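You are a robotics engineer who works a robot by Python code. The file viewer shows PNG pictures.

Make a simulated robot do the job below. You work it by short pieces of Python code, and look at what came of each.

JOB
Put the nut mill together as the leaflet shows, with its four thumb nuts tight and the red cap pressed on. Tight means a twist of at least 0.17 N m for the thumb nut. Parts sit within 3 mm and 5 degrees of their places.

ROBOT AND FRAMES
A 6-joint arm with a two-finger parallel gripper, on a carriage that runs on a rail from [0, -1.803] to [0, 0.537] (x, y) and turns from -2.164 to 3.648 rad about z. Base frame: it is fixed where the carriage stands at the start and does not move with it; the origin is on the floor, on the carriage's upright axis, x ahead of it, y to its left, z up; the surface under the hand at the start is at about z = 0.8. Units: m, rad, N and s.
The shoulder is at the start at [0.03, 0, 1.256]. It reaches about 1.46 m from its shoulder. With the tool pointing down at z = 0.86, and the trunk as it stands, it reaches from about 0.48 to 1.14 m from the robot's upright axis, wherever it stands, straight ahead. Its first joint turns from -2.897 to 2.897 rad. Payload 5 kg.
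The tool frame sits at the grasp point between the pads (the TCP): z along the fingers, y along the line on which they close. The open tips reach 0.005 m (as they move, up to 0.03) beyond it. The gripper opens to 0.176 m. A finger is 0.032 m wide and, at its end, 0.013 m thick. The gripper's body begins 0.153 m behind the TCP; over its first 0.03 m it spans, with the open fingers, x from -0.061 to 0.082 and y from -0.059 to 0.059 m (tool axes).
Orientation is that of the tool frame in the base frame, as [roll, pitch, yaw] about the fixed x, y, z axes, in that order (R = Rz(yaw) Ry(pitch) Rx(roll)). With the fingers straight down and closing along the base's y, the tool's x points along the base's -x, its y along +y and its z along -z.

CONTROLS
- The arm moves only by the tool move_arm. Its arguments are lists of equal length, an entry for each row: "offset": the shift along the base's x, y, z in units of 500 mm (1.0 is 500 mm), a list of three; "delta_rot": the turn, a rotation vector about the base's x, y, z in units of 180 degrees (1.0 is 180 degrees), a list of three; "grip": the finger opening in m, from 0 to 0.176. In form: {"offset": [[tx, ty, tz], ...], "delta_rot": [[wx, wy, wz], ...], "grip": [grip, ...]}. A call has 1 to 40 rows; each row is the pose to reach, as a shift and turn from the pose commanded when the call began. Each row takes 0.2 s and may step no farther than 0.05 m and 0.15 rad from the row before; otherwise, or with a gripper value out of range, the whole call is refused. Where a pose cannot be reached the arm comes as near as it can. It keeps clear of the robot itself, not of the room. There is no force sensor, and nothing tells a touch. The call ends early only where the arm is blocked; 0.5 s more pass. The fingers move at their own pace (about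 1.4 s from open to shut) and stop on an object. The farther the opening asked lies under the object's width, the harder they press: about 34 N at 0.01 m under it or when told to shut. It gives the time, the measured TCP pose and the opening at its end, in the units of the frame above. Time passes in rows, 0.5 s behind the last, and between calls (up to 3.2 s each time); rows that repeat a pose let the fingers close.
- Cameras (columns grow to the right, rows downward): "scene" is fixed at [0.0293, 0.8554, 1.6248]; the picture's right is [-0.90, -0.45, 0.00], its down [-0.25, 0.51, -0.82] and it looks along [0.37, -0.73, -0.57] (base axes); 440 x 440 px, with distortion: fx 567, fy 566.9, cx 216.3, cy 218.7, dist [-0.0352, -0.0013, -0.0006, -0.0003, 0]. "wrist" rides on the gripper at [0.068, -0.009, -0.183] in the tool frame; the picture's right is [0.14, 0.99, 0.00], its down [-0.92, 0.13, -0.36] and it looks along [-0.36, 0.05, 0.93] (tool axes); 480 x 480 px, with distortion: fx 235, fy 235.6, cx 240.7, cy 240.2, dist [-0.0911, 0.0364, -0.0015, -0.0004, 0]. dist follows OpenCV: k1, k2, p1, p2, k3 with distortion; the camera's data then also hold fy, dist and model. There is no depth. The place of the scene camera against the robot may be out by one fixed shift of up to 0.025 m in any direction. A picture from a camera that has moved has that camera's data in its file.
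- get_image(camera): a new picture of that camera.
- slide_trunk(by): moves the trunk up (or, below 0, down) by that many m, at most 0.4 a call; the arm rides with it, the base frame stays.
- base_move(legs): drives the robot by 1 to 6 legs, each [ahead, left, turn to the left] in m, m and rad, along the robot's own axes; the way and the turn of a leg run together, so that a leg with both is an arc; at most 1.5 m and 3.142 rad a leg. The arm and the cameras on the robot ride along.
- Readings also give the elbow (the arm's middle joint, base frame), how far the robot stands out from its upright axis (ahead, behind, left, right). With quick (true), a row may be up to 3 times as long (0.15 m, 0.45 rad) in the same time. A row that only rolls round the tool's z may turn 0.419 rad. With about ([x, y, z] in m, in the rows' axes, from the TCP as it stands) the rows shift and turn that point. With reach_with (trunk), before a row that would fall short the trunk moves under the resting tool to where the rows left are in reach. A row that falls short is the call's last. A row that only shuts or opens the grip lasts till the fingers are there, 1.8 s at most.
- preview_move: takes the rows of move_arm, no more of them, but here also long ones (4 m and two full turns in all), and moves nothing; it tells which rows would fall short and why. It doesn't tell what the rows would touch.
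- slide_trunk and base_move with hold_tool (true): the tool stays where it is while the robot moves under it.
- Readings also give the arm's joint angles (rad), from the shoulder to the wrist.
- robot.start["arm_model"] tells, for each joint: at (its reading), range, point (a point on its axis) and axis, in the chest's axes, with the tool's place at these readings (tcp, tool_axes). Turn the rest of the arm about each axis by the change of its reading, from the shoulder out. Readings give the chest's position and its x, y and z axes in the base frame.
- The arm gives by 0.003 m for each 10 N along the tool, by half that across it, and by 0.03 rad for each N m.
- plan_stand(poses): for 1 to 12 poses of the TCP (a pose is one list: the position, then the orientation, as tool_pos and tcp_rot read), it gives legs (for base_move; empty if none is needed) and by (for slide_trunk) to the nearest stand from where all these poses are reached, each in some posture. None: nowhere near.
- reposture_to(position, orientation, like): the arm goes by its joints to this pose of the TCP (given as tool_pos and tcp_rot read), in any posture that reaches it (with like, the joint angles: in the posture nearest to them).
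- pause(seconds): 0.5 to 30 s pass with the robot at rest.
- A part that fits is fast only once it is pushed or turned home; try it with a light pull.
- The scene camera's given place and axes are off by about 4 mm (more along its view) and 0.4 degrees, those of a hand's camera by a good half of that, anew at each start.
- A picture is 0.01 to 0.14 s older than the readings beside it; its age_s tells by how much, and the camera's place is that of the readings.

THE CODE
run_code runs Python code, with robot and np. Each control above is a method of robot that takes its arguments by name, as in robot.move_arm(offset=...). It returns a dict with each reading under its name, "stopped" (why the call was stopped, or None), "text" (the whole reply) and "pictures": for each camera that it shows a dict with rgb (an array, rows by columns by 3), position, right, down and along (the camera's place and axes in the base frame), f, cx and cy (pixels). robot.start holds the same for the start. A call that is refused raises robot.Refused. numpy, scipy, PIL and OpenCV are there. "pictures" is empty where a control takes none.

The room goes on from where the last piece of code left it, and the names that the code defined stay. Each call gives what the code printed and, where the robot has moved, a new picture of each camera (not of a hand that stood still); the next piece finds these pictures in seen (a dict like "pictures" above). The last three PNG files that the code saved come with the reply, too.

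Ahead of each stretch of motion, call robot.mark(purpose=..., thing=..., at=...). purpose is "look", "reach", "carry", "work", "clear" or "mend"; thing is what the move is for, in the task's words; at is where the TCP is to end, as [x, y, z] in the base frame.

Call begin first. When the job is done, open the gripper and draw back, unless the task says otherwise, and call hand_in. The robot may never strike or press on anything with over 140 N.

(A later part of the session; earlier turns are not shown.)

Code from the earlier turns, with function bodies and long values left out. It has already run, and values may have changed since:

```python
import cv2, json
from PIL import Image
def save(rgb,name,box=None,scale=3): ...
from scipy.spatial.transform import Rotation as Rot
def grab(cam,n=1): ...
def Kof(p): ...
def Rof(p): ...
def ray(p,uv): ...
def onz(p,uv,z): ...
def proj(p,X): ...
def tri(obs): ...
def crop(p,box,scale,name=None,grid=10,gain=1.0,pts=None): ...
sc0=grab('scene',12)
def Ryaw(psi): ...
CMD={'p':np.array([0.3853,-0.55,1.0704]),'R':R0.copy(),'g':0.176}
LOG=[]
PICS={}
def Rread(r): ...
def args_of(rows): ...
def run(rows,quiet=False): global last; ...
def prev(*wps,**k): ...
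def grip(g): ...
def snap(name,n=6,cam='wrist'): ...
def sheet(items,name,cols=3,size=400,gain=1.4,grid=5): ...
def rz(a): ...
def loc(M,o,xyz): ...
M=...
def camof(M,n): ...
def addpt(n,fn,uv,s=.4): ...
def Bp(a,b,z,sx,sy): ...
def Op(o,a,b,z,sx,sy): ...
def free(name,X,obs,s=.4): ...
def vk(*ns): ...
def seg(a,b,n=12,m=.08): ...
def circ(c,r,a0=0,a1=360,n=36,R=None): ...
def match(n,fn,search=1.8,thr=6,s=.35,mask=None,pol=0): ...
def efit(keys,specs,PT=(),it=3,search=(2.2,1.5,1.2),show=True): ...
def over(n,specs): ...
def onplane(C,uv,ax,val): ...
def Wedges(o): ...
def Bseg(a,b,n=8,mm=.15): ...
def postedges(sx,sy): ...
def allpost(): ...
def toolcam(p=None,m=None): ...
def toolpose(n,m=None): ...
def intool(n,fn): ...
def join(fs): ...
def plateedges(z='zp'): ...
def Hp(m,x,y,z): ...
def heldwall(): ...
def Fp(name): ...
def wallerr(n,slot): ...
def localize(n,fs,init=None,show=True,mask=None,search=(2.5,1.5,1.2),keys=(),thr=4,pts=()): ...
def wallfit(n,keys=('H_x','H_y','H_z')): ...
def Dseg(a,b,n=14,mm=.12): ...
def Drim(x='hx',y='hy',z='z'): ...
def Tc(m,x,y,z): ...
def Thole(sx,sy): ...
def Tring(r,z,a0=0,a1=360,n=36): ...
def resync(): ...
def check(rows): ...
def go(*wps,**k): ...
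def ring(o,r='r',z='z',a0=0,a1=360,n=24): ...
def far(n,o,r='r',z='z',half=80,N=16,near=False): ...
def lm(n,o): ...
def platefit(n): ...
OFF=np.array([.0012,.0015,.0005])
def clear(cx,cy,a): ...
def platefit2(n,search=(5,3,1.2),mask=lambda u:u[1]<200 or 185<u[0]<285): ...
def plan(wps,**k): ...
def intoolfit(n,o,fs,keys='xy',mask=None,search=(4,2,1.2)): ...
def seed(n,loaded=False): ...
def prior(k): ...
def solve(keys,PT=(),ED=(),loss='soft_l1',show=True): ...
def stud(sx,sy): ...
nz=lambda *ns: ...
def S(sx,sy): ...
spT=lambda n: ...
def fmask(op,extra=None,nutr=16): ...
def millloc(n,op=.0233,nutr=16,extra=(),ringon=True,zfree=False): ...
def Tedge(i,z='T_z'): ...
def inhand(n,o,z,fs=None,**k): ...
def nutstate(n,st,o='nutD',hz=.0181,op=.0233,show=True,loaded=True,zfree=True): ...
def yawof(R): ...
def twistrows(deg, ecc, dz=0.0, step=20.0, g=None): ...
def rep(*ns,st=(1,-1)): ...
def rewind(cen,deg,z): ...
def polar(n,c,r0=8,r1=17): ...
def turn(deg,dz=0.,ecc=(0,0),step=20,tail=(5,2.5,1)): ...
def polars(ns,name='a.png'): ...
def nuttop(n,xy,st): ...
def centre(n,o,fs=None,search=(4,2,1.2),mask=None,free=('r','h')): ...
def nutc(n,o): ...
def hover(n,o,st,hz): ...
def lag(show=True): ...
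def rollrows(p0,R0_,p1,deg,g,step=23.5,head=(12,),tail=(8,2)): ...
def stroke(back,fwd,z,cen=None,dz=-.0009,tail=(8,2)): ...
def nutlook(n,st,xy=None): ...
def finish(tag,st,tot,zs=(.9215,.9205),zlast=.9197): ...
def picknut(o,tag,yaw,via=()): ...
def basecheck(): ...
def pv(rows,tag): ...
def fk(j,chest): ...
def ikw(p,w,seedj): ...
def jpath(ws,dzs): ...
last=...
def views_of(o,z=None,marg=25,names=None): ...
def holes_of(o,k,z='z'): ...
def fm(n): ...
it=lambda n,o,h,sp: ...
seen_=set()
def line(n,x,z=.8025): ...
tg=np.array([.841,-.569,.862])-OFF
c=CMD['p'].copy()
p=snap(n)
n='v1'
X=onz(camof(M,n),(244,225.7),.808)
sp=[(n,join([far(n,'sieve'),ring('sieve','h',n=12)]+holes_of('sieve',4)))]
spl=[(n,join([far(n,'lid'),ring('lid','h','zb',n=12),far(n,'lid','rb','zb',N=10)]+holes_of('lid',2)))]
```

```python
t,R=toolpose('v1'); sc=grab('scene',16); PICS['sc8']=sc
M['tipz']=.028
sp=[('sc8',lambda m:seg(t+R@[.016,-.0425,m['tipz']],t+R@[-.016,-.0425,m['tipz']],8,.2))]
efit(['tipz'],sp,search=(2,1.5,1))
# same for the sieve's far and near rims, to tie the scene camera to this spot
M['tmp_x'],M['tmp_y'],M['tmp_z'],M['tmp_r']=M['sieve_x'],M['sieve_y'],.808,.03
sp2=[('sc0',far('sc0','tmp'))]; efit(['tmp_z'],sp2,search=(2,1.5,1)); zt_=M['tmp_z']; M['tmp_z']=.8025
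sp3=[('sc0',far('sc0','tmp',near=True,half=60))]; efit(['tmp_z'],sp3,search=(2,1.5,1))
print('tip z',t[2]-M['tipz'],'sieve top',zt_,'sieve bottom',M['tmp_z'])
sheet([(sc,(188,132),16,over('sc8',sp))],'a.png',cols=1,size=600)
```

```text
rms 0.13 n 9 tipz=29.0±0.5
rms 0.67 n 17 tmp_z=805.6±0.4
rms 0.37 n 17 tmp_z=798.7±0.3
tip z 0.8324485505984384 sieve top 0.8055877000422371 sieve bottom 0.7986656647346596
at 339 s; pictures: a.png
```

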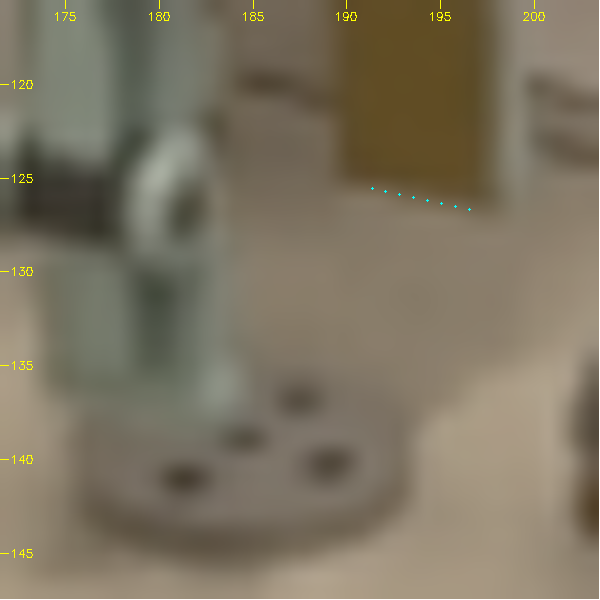

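```python
tg=CMD['p']+[.0012,.0059,0]; tg[2]=.8325
go(dict(p=tg+[0,0,.012],g=.078),dict(p=tg,v=.008),rad=.003); grip(0.03)
n='v2'; p=snap(n); seed(n)
def sievefit(n,z=None):
    t,R=toolpose(n)
    if z is not None: M['sieve_x'],M['sieve_y'],M['sieve_z']=t+R@z
    sp=[(n,join([ring('sieve','h',n=12)]+holes_of('sieve',4)))]
    efit(['sieve_'+k for k in ('x','y','a','d','h','h2')],sp,search=(3,2,1.2)); q=(Fp('sieve')(M)-t)@R; print('sieve in tool',q*1e3,'angle',np.degrees(M['sieve_a'])); return q,sp
hand,sp=sievefit(n)
sheet([(p,(240,230),50,over(n,sp)),(grab('scene',12),(186,132),20)],'a.png',cols=2,size=600)
```

```text
t 339.9 rows 4 pos [0.8396, -0.5642, 0.8312] err mm [-1.4  0.4 -1.3] rot mrad [-0.6  1.  -0.6] open 0.078 j [0.609, 1.161, 0.0, 1.164, -0.002, 0.819, -0.607] chest z 1.238  
t 340.7 rows 1 pos [0.8396, -0.5642, 0.8314] err mm [-1.4  0.4 -1.1] rot mrad [-0.6  1.  -0.6] open 0.0597 j [0.609, 1.161, 0.0, 1.164, -0.002, 0.817, -0.607] chest z 1.238  
rms 0.39 n 66 sieve_x=847.2±0.1, sieve_y=-562.3±0.1, sieve_a=-83.8±4.0, sieve_d=17.6±0.1, sieve_h=4.2±0.1, sieve_h2=4.8±0.1
sieve in tool [-5.7719  0.2552 24.1402] angle -4.802689925347597
at 341 s; pictures: scene, wrist, a.png
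```

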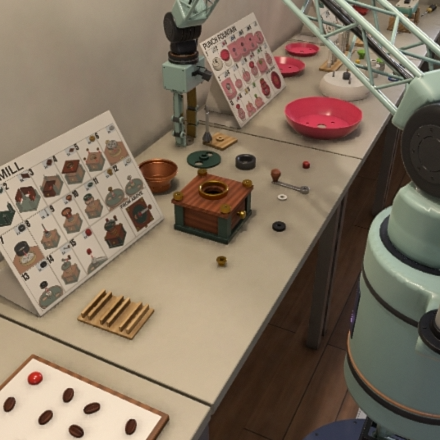

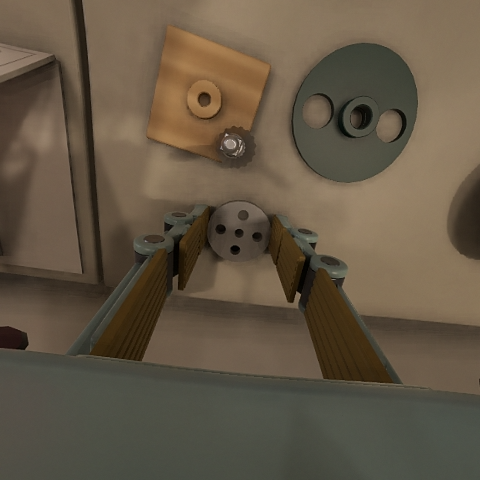

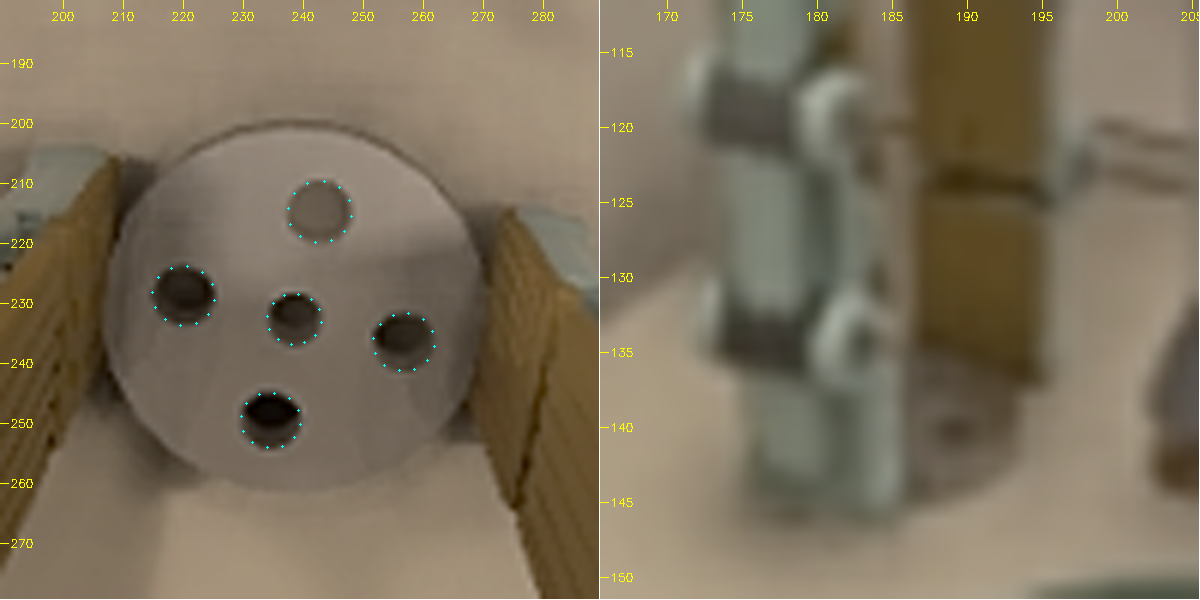

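```python
yw=5.7; tg=Tc(M,0,0,0)-Ryaw(yw)@(hand*[1,1,0]); tg[2]=.935; tg-=[.0015,.001,0]
robot.mark(purpose='carry',thing='sieve disc',at=[tg[0],tg[1],.929])
c=CMD['p'].copy()
go(dict(p=c+[0,0,.03],v=.015),dict(p=[.825,-.46,.94]),dict(p=tg+[0,0,.025],yaw=yw),dict(p=tg,v=.012),rad=.02)
n='v3'; p=snap(n); seed(n)
def fmask2(op,r):
    return fmask(op,nutr=r)
def millloc2(n,nutr,extra=(),zfree=False):
    op=PICS[n]['read']['opening']
    sp=[(n,join([Tedge(i) for i in range(4)]+list(extra)),dict(mask=fmask(op,nutr=nutr)))]
    efit(vk(n) if zfree else nz(n),sp,search=(3,1.5,1.2)); print('tool-cmd',(toolpose(n)[0]-CMD['p'])*1e3,Rot.from_matrix(toolpose(n)[1]@CMD['R'].T).as_rotvec()*1e3); return sp
spm=millloc2(n,38)
q,sp=sievefit(n,hand); print('sieve - collar',(Fp('sieve')(M)-Tc(M,0,0,0))*1e3)
sheet([(p,(240,215),100,over(n,sp+spm)),(p,(240,225),45,over(n,sp+[(n,Tring('T_ro','T_zr'))])),(grab('scene',8),(213,183),25)],'a.png',cols=3,size=600)
```

```text
t 344.8 rows 18 pos [0.5561, -0.2089, 0.9354] err mm [ 0.1 -0.3  0.4] rot mrad [-0.8  1.9 -3.9] open 0.0597 j [0.377, 0.663, 0.0, 2.292, -0.003, 0.19, -0.469] chest z 1.2381  
rms 1.51 n 79 
tool-cmd [ 1.9075  0.5522 -0.1123] [-1.3179  3.3114  5.7417]
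rms 0.26 n 66 sieve_x=563.5±0.1, sieve_y=-207.2±0.1, sieve_a=21.0±4.0, sieve_d=17.6±0.1, sieve_h=4.2±0.1, sieve_h2=4.8±0.0
sieve in tool [-5.7923  0.2483 24.1401] angle 1.2004182982590927
sieve - collar [  0.3439  -0.4517 910.7277]
at 345 s; pictures: scene, wrist, a.png
```

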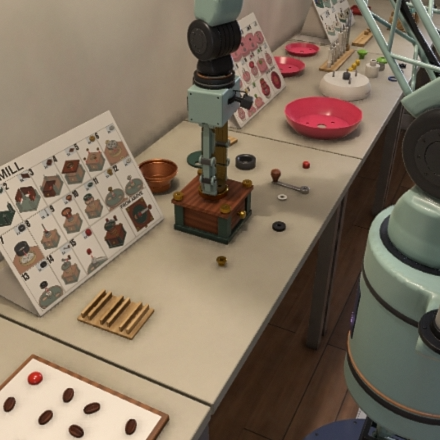

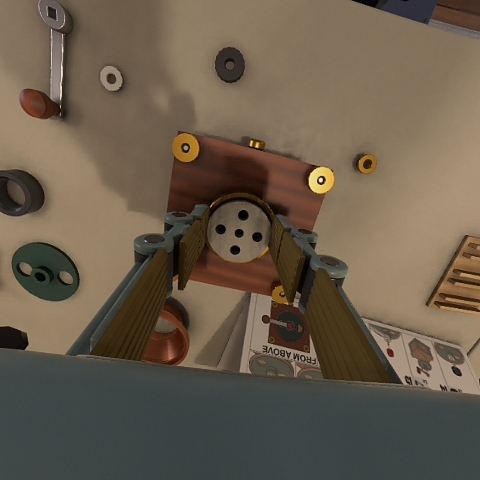

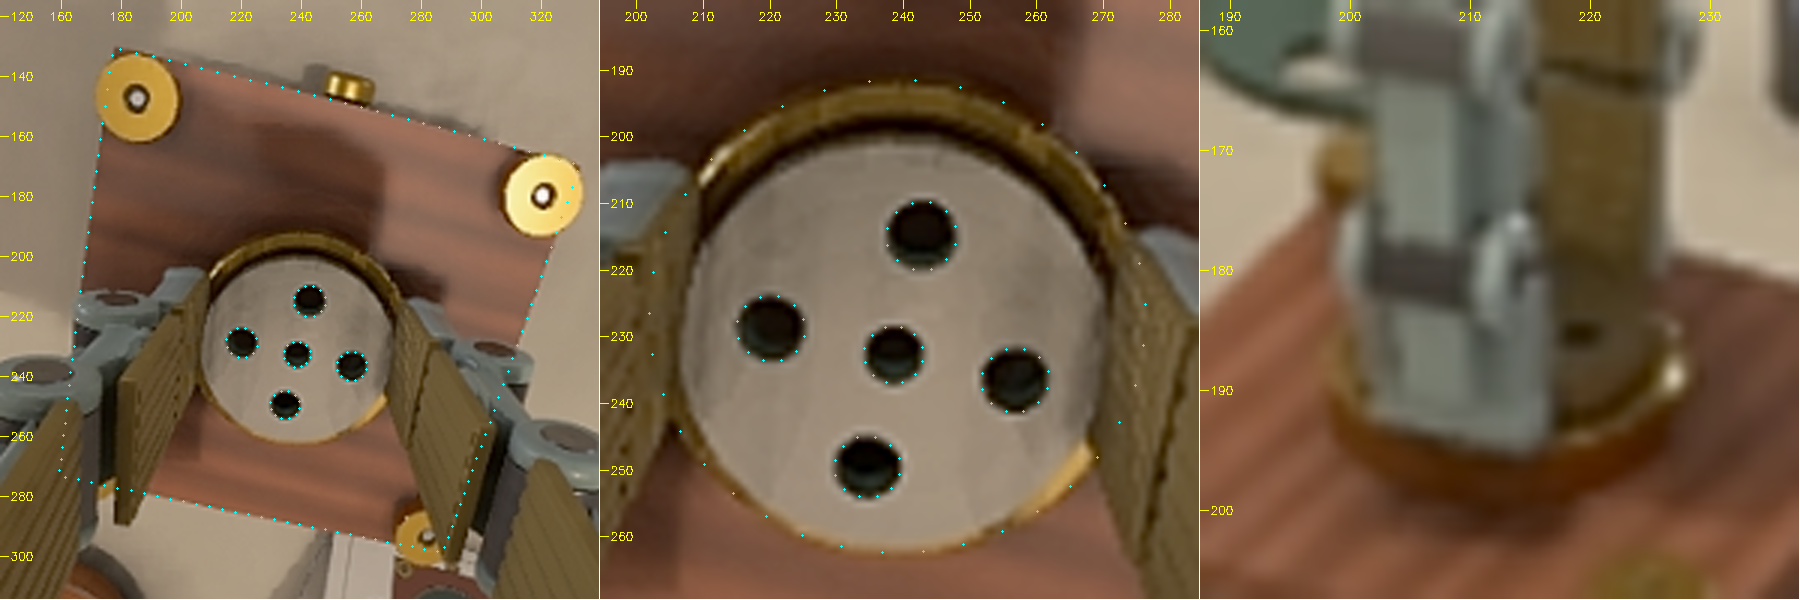

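```python
def Tedge(i,z='T_z'):
    c=[(1,-1),(1,1),(-1,1),(-1,-1)]; a,b=c[i],c[(i+1)%4]
    return lambda m:seg(Tc(m,a[0]*m['T_h'],a[1]*m['T_h'],m[z]),Tc(m,b[0]*m['T_h'],b[1]*m['T_h'],m[z]),24,.2)
ns=['nA3','nA7','nA8','nA9','nA1590','v3']
for n in ns: seed(n,n not in('v3','nA3','nA9'))
M['B_rs']=.0021
def spmill(n,nutr=16,ring_=True):
    op=PICS[n]['read']['opening']
    return [(n,join([Tedge(i) for i in range(4)]+([Tring('T_ri','T_zr')] if ring_ else [])+[stud(a,b) for a in (1,-1) for b in (1,-1)]),dict(mask=fmask(op,nutr=nutr)))]
M['B_a']-=.008; M['T_a']-=.008
sp=sum([spmill(n,16) for n in ns[:-1]],[])+spmill('v3',38,False)
efit(['T_x','T_y','T_a','T_z','T_zr','B_x','B_y','B_a','B_zs']+vk(*ns),sp,search=(2.5,1.5,1.2))
n='v3'; print((toolpose(n)[0]-CMD['p'])*1e3,Rot.from_matrix(toolpose(n)[1]@CMD['R'].T).as_rotvec()*1e3)
q,sps=sievefit(n,hand); print('sieve - collar',(Fp('sieve')(M)-Tc(M,0,0,0))*1e3)
sheet([(p,(240,215),100,over(n,sp)),(p,(240,225),45,over(n,sps+[(n,Tring('T_ro','T_zr')),(n,Tring('T_ri','T_zr'))])),(PICS['nA9'],(230,300),80,over('nA9',sp))],'a.png',cols=3,size=600)
```

```text
rms 0.81 n 618 T_x=562.0±0.3, T_y=-205.8±0.3, T_a=-2.4±1.1, T_z=888.7±0.3, T_zr=900.5±0.3, B_x=561.7±0.3, B_y=-205.8±0.3, B_a=12.0±1.0, B_zs=900.0±0.3
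[ 0.8692  1.5426 -0.0863] [-0.1726  2.6474 -3.8807]
rms 0.28 n 66 sieve_x=562.5±0.1, sieve_y=-206.2±0.1, sieve_a=11.0±4.0, sieve_d=17.6±0.1, sieve_h=4.2±0.1, sieve_h2=4.8±0.1
sieve in tool [-5.7802  0.2576 24.1402] angle 0.6296548818681686
sieve - collar [  0.5201  -0.375  910.7583]
at 345 s; pictures: a.png
```

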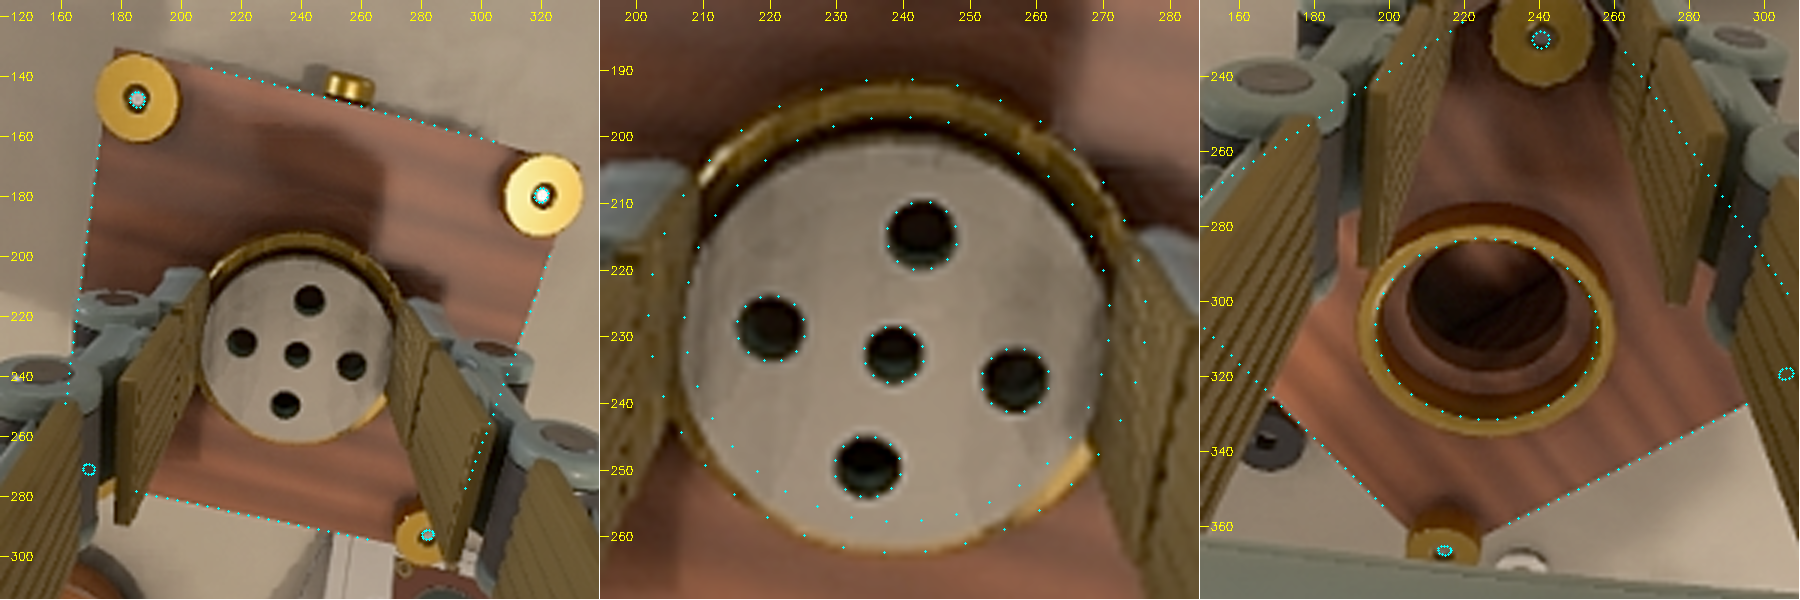

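```python
go(dict(p=CMD['p']+[-.0005,.0003,-.0065],v=.003))
n='v4'; p=snap(n); seed(n,True)
def millloc2(n,nutr,zfree=True,ring_=False):
    sp=spmill(n,nutr,ring_); efit(vk(n) if zfree else nz(n),sp,search=(2.5,1.5,1.2)); print('tool-cmd',((toolpose(n)[0]-CMD['p'])*1e3).round(1),(Rot.from_matrix(toolpose(n)[1]@CMD['R'].T).as_rotvec()*1e3).round(1)); return sp
sp=millloc2(n,38); q,sps=sievefit(n,hand); print('sieve - collar',(Fp('sieve')(M)-Tc(M,0,0,0))*1e3)
sheet([(p,(240,225),45,over(n,sps)),(grab('scene',8),(213,183),25)],'a.png',cols=2,size=600)
```

```text
t 345.6 rows 3 pos [0.555, -0.2076, 0.9317] err mm [-0.5  0.7  3.2] rot mrad [-0.6 -0.1 -3.9] open 0.0597 j [0.377, 0.668, 0.0, 2.295, 0.002, 0.178, -0.475] chest z 1.2382  
rms 0.62 n 99 
tool-cmd [0.4 1.2 2.8] [ 0.1  0.4 -3.3]
rms 0.29 n 66 sieve_x=561.6±0.1, sieve_y=-206.2±0.1, sieve_a=11.6±4.0, sieve_d=17.6±0.1, sieve_h=4.2±0.1, sieve_h2=4.8±0.1
sieve in tool [-5.788   0.2455 24.1402] angle 0.6618968550119158
sieve - collar [ -0.3511  -0.3726 907.1808]
at 346 s; pictures: scene, wrist, a.png
```

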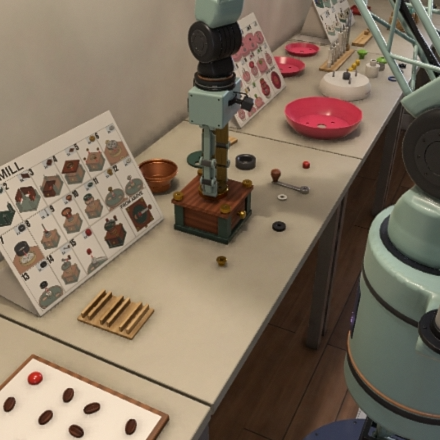

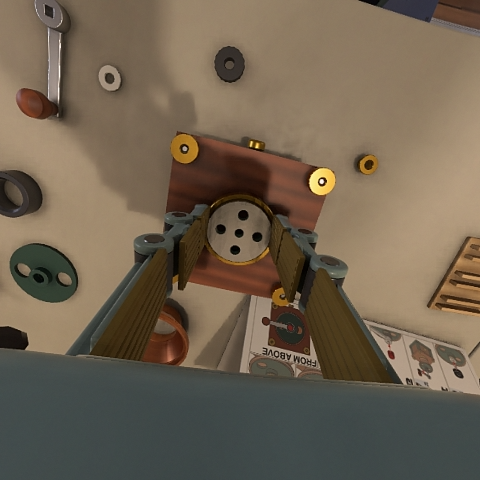

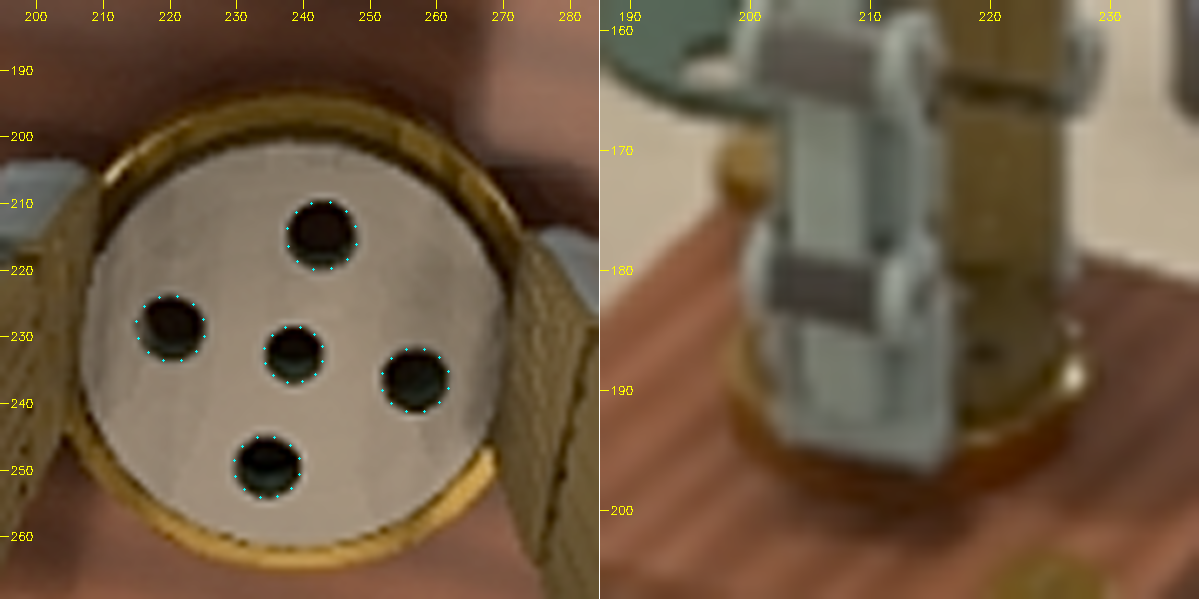

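```python
q=CMD['p']+[.0002,.0002,.0025]
run([(q,CMD['R'],.03),(q,CMD['R'],.074)])
n='v5'; p=snap(n); seed(n,True); sp=millloc2(n,0,ring_=True)
M['sieve_x'],M['sieve_y'],M['sieve_z']=M['T_x'],M['T_y'],.8947; M['sieve_d']=.0176
sps=[(n,join([ring('sieve','h',n=12)]+holes_of('sieve',4)))]; efit(['sieve_'+k for k in ('x','y','a','z')],sps,search=(3,2,1.2)); print((Fp('sieve')(M)-Tc(M,0,0,0))*1e3)
sheet([(p,(240,225),45,over(n,sps)),(grab('scene',8),(213,183),25)],'a.png',cols=2,size=600)
```

```text
t 346.3 rows 2 pos [0.555, -0.2077, 0.9316] err mm [-0.7  0.4  0.6] rot mrad [-0.6 -0.1 -3.9] open 0.0737 j [0.377, 0.668, 0.0, 2.295, 0.0, 0.178, -0.475] chest z 1.238  
rms 1.01 n 149 
tool-cmd [0.4 1.  0.4] [-0.5  0.9 -3.2]
rms 0.25 n 64 sieve_x=561.9±0.3, sieve_y=-206.3±0.1, sieve_a=-12.5±4.1, sieve_z=896.1±0.8
[ -0.1366  -0.433  896.1027]
at 346 s; pictures: scene, wrist, a.png
```

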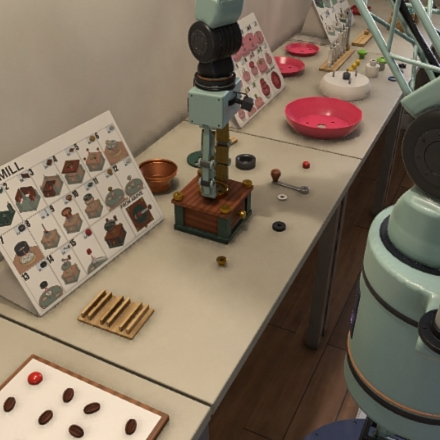

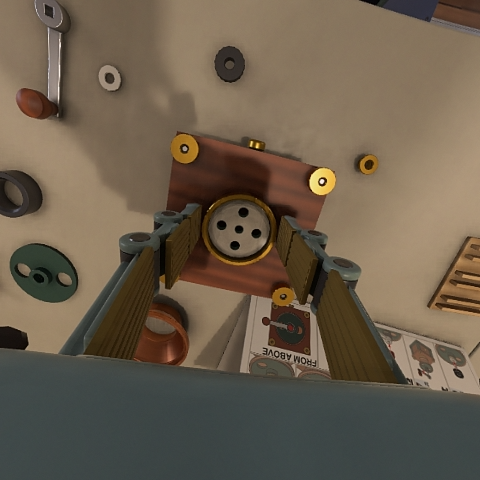

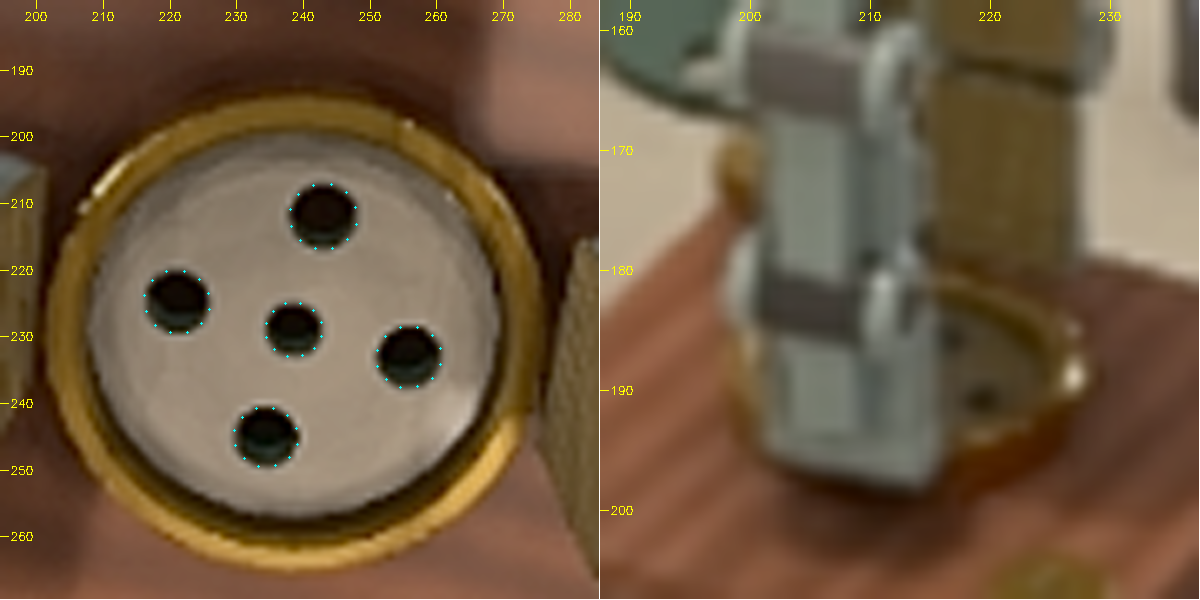

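```python
OFF=np.array([.0008,.0013,0.])
tg=Fp('burr')(M)*[1,1,0]+[0,0,.862]-OFF; c=CMD['p'].copy()
robot.mark(purpose='reach',thing='burr ring',at=[tg[0],tg[1],.843])
go(dict(p=[c[0],c[1],.96]),dict(p=[.59,-.38,.95],g=.08,v=.048),dict(p=tg+[0,0,.03],yaw=3),dict(p=tg,v=.02),rad=.025)
n='u1'; p=snap(n); seed(n); M['burr_r']=.0298
d,q,pts=centre(n,'burr',[ring('burr','h'),far(n,'burr',N=24)],search=(4,2,1.2))
sheet([(p,(240,225),45,pts)],'a.png',cols=1,size=600)
```

```text
t 349.2 rows 12 pos [0.6094, -0.5054, 0.8634] err mm [0.5 3.  1.4] rot mrad [-1.7  1.9  0.2] open 0.0803 j [0.717, 0.899, 0.0, 1.822, -0.005, 0.422, -0.766] chest z 1.2381  
burr in tool mm [ 0.34 -1.68 36.8 ] world delta [ -0.31  -1.77 -36.8 ] tool [ 0.6103 -0.5058  0.8631] {'burr_r': np.float64(29.6), 'burr_h': np.float64(22.8)}
at 349 s; pictures: scene, wrist, a.png
```

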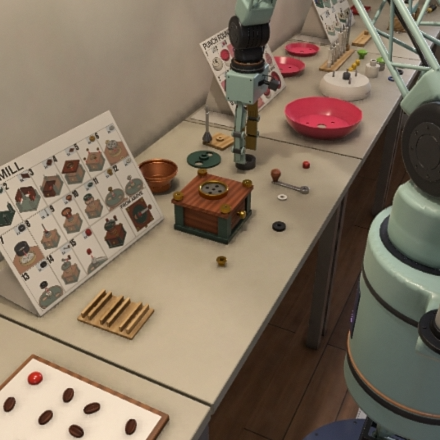

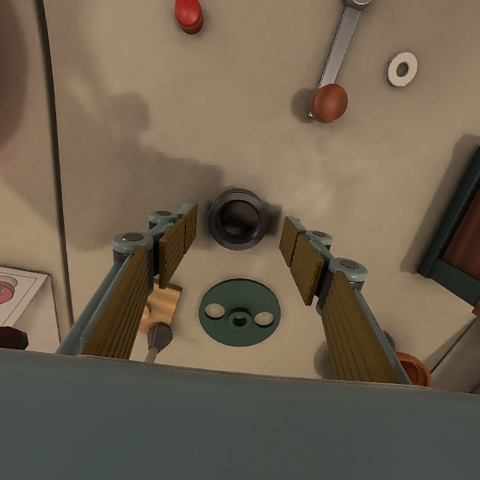

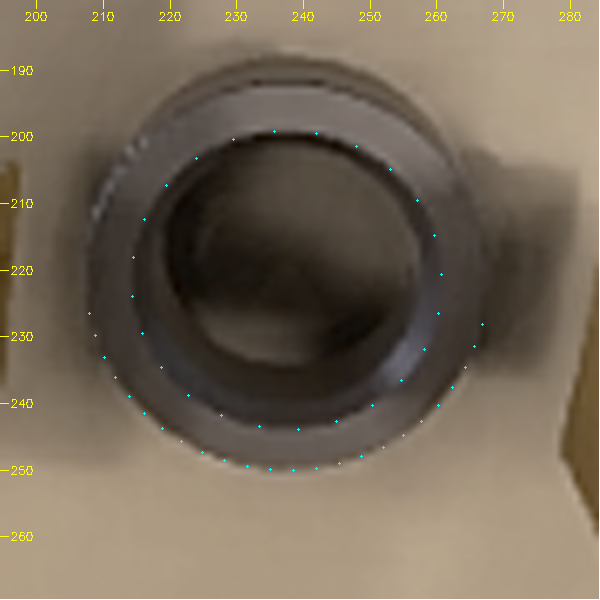

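```python
import os
print(list(PICS)); print([f for f in os.listdir('.') if f.endswith('png')])
a=grab('wrist',6); b=grab('scene',6)
Image.fromarray(cv2.resize(a['rgb'],None,fx=2,fy=2,interpolation=cv2.INTER_CUBIC)).save('a.png')
Image.fromarray(cv2.resize(b['rgb'],None,fx=2.2,fy=2.2,interpolation=cv2.INTER_CUBIC)).save('b.png')
```

```text
['w0', 'b1', 'm1', 'r1', 'sc0', 'w1a', 'w1b', 'w1c', 'w1d', 'w1e', 'w2a', 'w2c', 'w2d', 'w2e', 'w2f', 'w3a', 'w3c', 'w3d', 'w3f', 'd1', 'sc2', 'd2', 'd3', 'sc3', 'd4', 'd5', 'd6', 't1', 't2', 't3', 'sc4', 't4', 't5', 't6', 't7', 'x1', 'sc5', 'x2', 'sc6', 'x3', 'x4', 'nD1', 'sc7', 'nD2', 'nD3', 'nD4', 's_nD4', 'nD5', 's_nD5', 'nD6', 's_nD6', 'nD7', 's_nD7', 'nD8', 'nD9', 's_nD9', 'nD10', 'nD11', 'nD12', 'nD13', 'nD14', 'nD15', 'nD16', 'nD17', 'nD18', 's_nD18', 'nD19', 'nD20', 's_nD20', 'nD21', 'nD22', 'nD23', 'nC1', 'nC2', 'nC3', 'nC4', 'nC5', 'nC6', 'nC984', 'nC1312', 'nC1594', 'nB1', 'nB2', 'nB3', 'scX', 'nB4', 'nB5', 'nB6', 'nB982', 'nB1310', 'nB1592', 'nB9', 'nB10', 'nA1', 'nA2', 'nA3', 'nA4', 'nA5', 'nA7', 'nA8', 'nA980', 'nA1308', 'nA1590', 'nA9', 'v1', 'v1b', 'sc8', 'v2', 'v3', 'v4', 'v5', 'u1']
['a.png', 'c.png', 'b.png']
at 349 s; pictures: a.png, b.png
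```

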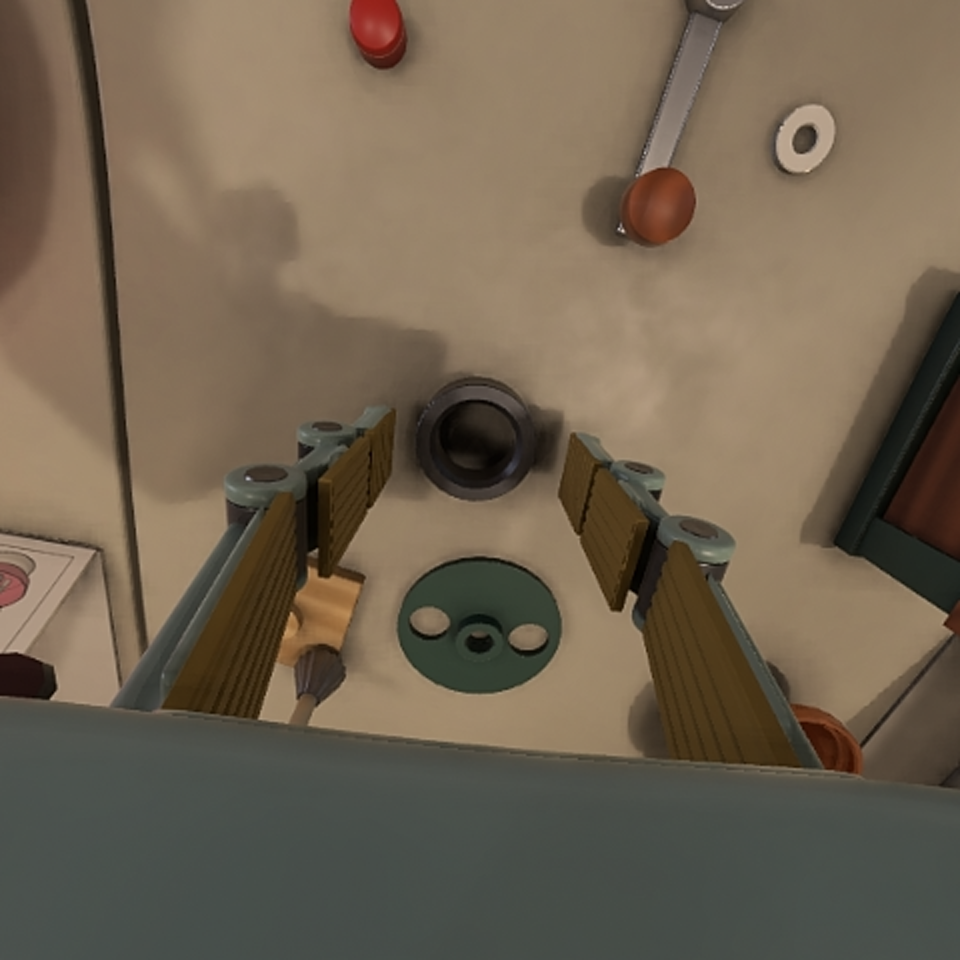

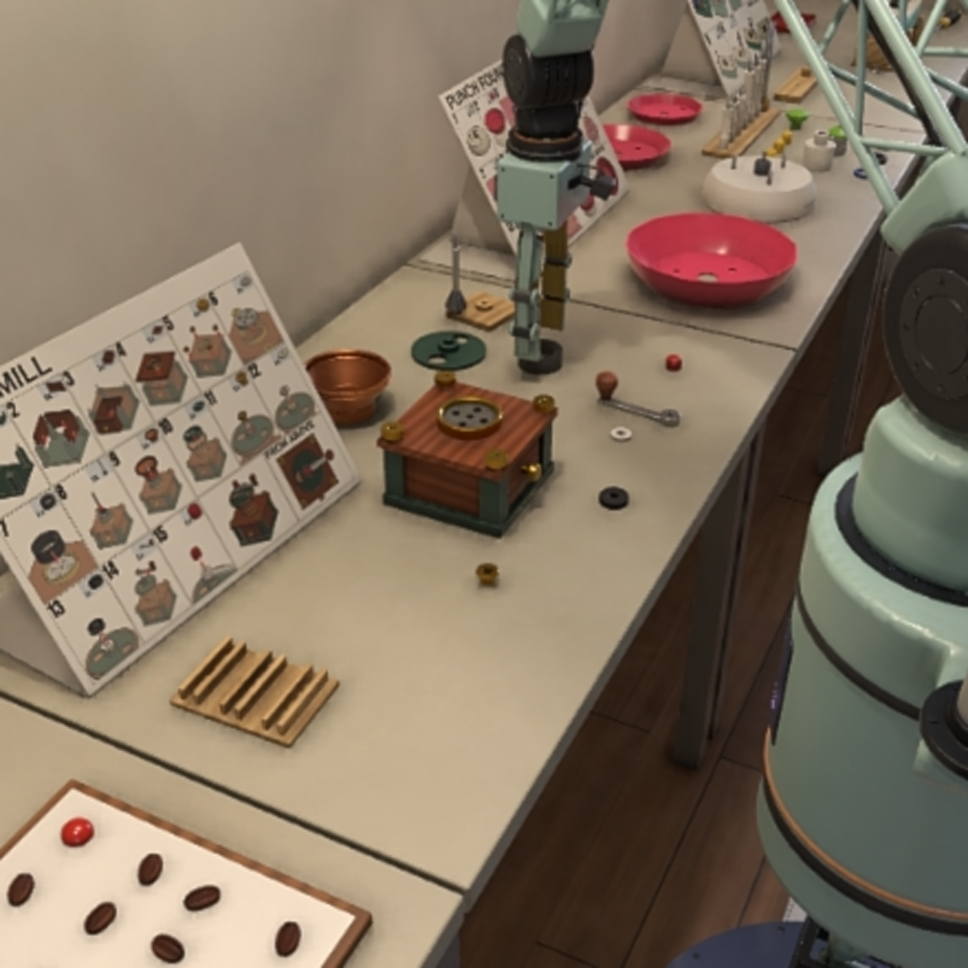

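```python
tg=CMD['p']+[d[0]*.85,d[1]*.85,0]; tg[2]=.8425
robot.mark(purpose='reach',thing='burr ring',at=tg.tolist())
go(dict(p=tg,v=.02)); grip(0.03)
snap('u2'); seed('u2',True)
d,q,pts=centre('u2','burr',mask=fmask(last['opening'],nutr=0))
sheet([(PICS['u2'],(240,225),60,pts),(PICS['u2'],(240,225),60)],'a.png',cols=2,size=500)
```

```text
t 350.2 rows 3 pos [0.6078, -0.51, 0.8417] err mm [-0.8 -0.1 -0.8] rot mrad [-1.7  1.9  0.2] open 0.0803 j [0.721, 0.927, 0.0, 1.815, -0.005, 0.4, -0.768] chest z 1.238  
t 350.9 rows 1 pos [0.6089, -0.5091, 0.8431] err mm [0.3 0.8 0.6] rot mrad [-1.7  1.9  0.2] open 0.0595 j [0.721, 0.927, 0.0, 1.817, -0.007, 0.398, -0.766] chest z 1.2381  
burr in tool mm [-0.01  0.18 16.63] world delta [ -0.03   0.13 -16.63] tool [ 0.6101 -0.5077  0.8429] {'burr_r': np.float64(29.4), 'burr_h': np.float64(22.7)}
at 351 s; pictures: scene, wrist, a.png
```

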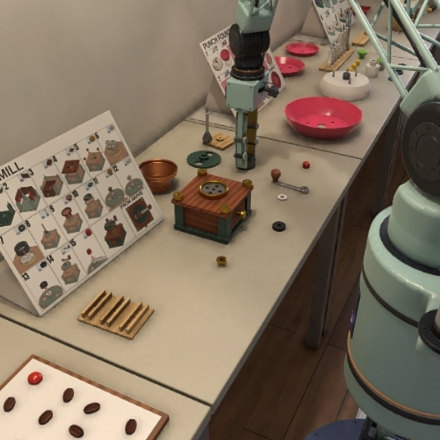

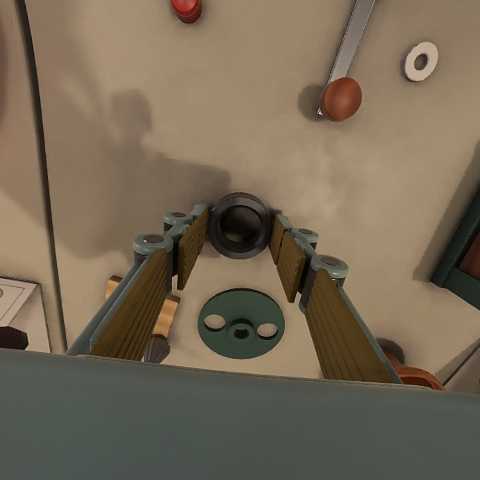

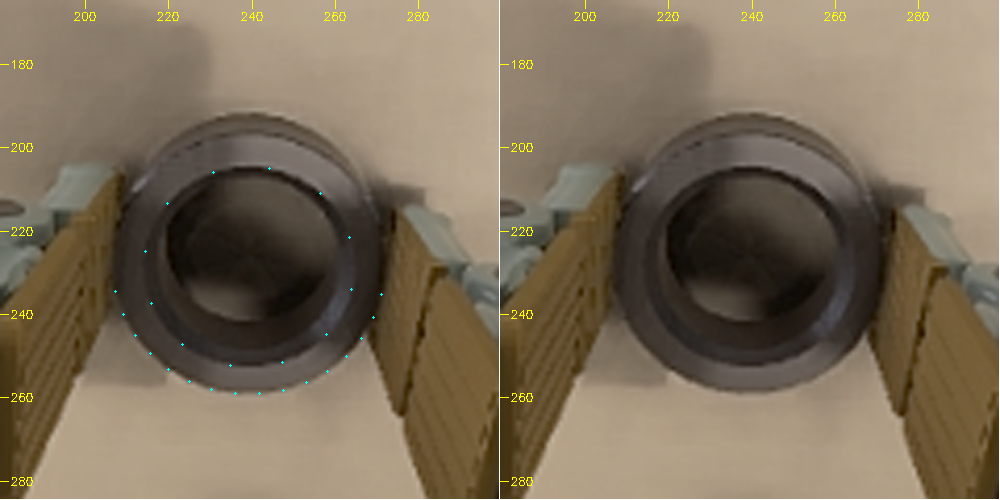

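```python
C0=np.array([.5620,-.2059])
tg=np.r_[C0-OFF[:2],.9465]
robot.mark(purpose='carry',thing='burr ring',at=[*tg[:2],.9355])
p=CMD['p']
go(dict(p=[p[0],p[1]+.01,.90]),dict(p=[.578,-.33,.972],yaw=np.radians(1) if False else 0),dict(p=[tg[0],tg[1],.972]),dict(p=tg,v=.015),rad=.04)
snap('u3'); seed('u3'); sp=millloc2('u3',40)
d,q,pts=inhand('u3','burr',.0166,mask=fmask(last['opening'],nutr=0))
print('ring - centre',(np.array([M['burr_x'],M['burr_y']])-C0)*1e3, toolpose('u3')[0])
sheet([(PICS['u3'],(240,225),110,np.vstack([pts,over('u3',sp)])),(PICS['u3'],(240,225),60)],'a.png',cols=2,size=600)
```

```text
t 354.0 rows 13 pos [0.5594, -0.2081, 0.9468] err mm [-1.8 -0.9  0.3] rot mrad [-0.6 -3.  -0.6] open 0.0595 j [0.374, 0.642, 0.0, 2.286, 0.0, 0.211, -0.372] chest z 1.238  
rms 0.66 n 105 
tool-cmd [-1.2  0.7 -0.1] [-1.2 -1.3 -1.4]
burr in tool mm [-1.44  0.11 16.6 ] world delta [  1.46   0.09 -16.6 ] tool [ 0.56   -0.2065  0.9464] {'burr_r': np.float64(28.3), 'burr_h': np.float64(21.4)}
ring - centre [-0.5076 -0.4751] [ 0.56   -0.2065  0.9464]
at 354 s; pictures: scene, wrist, a.png
```

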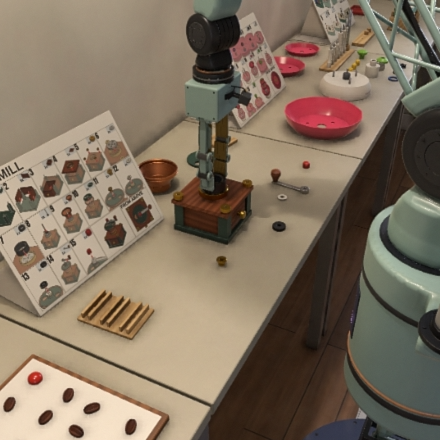

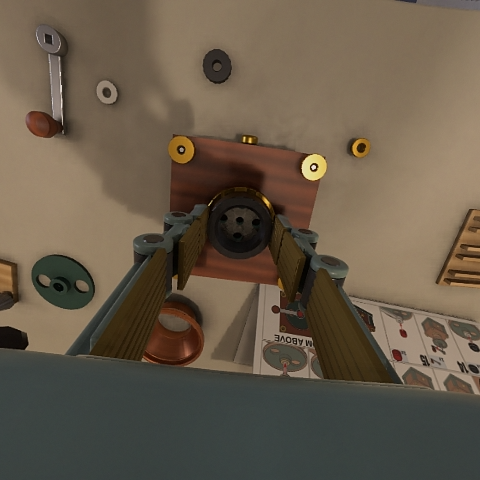

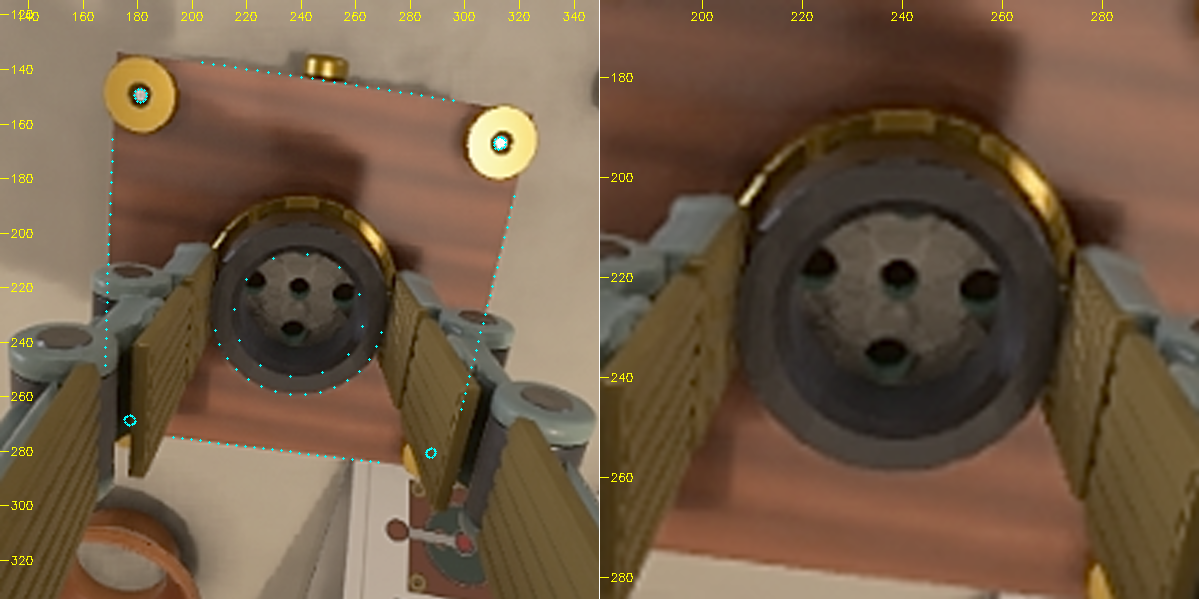

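```python
go(dict(p=CMD['p']+[.0016,.0004,-.004],v=.01))
snap('u4'); seed('u4'); sp=millloc2('u4',40)
t,R=toolpose('u4'); X=t+R@np.array([0,.0002,.0404]); print('ring bottom - centre',(X[:2]-C0)*1e3,X)
sheet([(PICS['u4'],(240,225),110,over('u4',sp)),(PICS['u4'],(240,225),60,proj(camof(M,'u4'),circ(np.r_[C0,.9005],.036,0,360,36)[:,0]))],'a.png',cols=2,size=600)
```

```text
t 354.7 rows 1 pos [0.5623, -0.2077, 0.9423] err mm [-0.5 -0.9 -0.2] rot mrad [-0.6 -1.  -0.6] open 0.0595 j [0.372, 0.651, 0.0, 2.283, -0.002, 0.208, -0.37] chest z 1.238  
rms 0.78 n 105 
tool-cmd [-0.4  0.6 -0.1] [-0.5  0.3 -0.8]
ring bottom - centre [ 0.3793 -0.1469] [ 0.5624 -0.206   0.902 ]
at 355 s; pictures: scene, wrist, a.png
```

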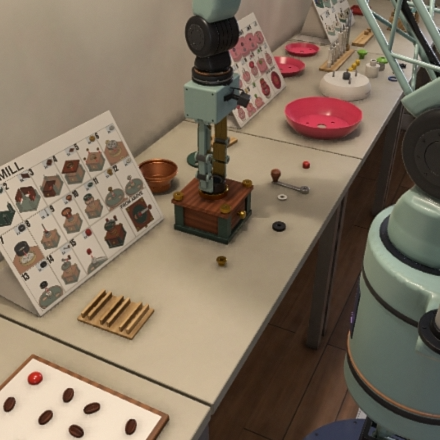

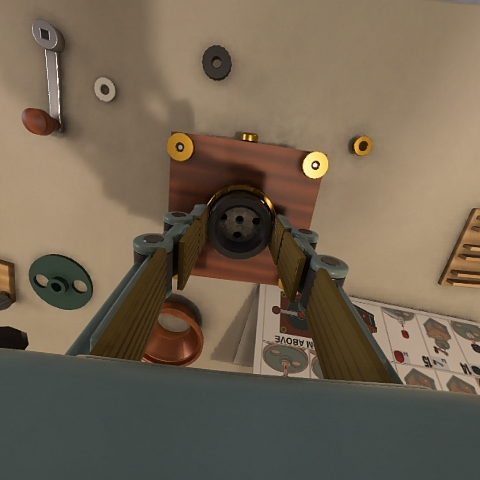

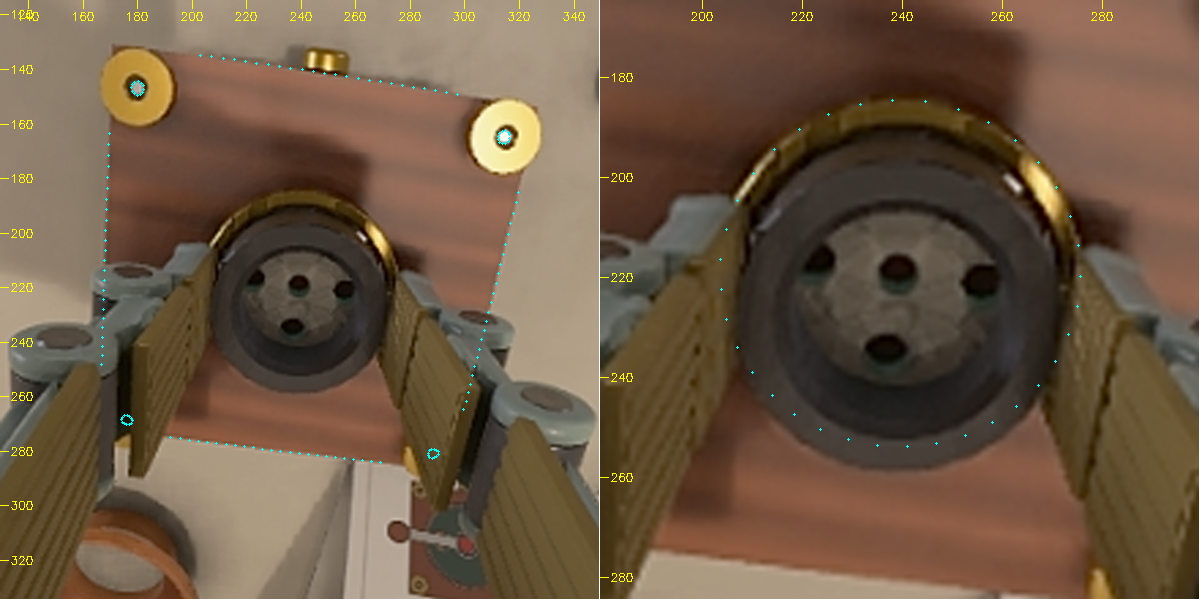

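```python
go(dict(p=CMD['p']+[-.0001,0,-.0078],v=.005))
snap('u5'); seed('u5',True); sp=millloc2('u5',40)
t,R=toolpose('u5'); X=t+R@np.array([0,.0002,.0404]); print('ring bottom - centre',(X[:2]-C0)*1e3,X)
sheet([(PICS['u4'],(240,225),50),(PICS['u5'],(240,225),50)],'a.png',cols=2,size=600)
```

```text
t 355.4 rows 2 pos [0.562, -0.2058, 0.9387] err mm [-0.7  1.   4. ] rot mrad [-2.6 -1.  -0.6] open 0.0595 j [0.37, 0.658, 0.0, 2.285, -0.003, 0.197, -0.365] chest z 1.2382  
rms 0.71 n 104 
tool-cmd [-1.   1.7  3.9] [-1.9 -0.3 -0.9]
ring bottom - centre [-0.2996  0.9054] [ 0.5617 -0.205   0.8982]
at 355 s; pictures: scene, wrist, a.png
```

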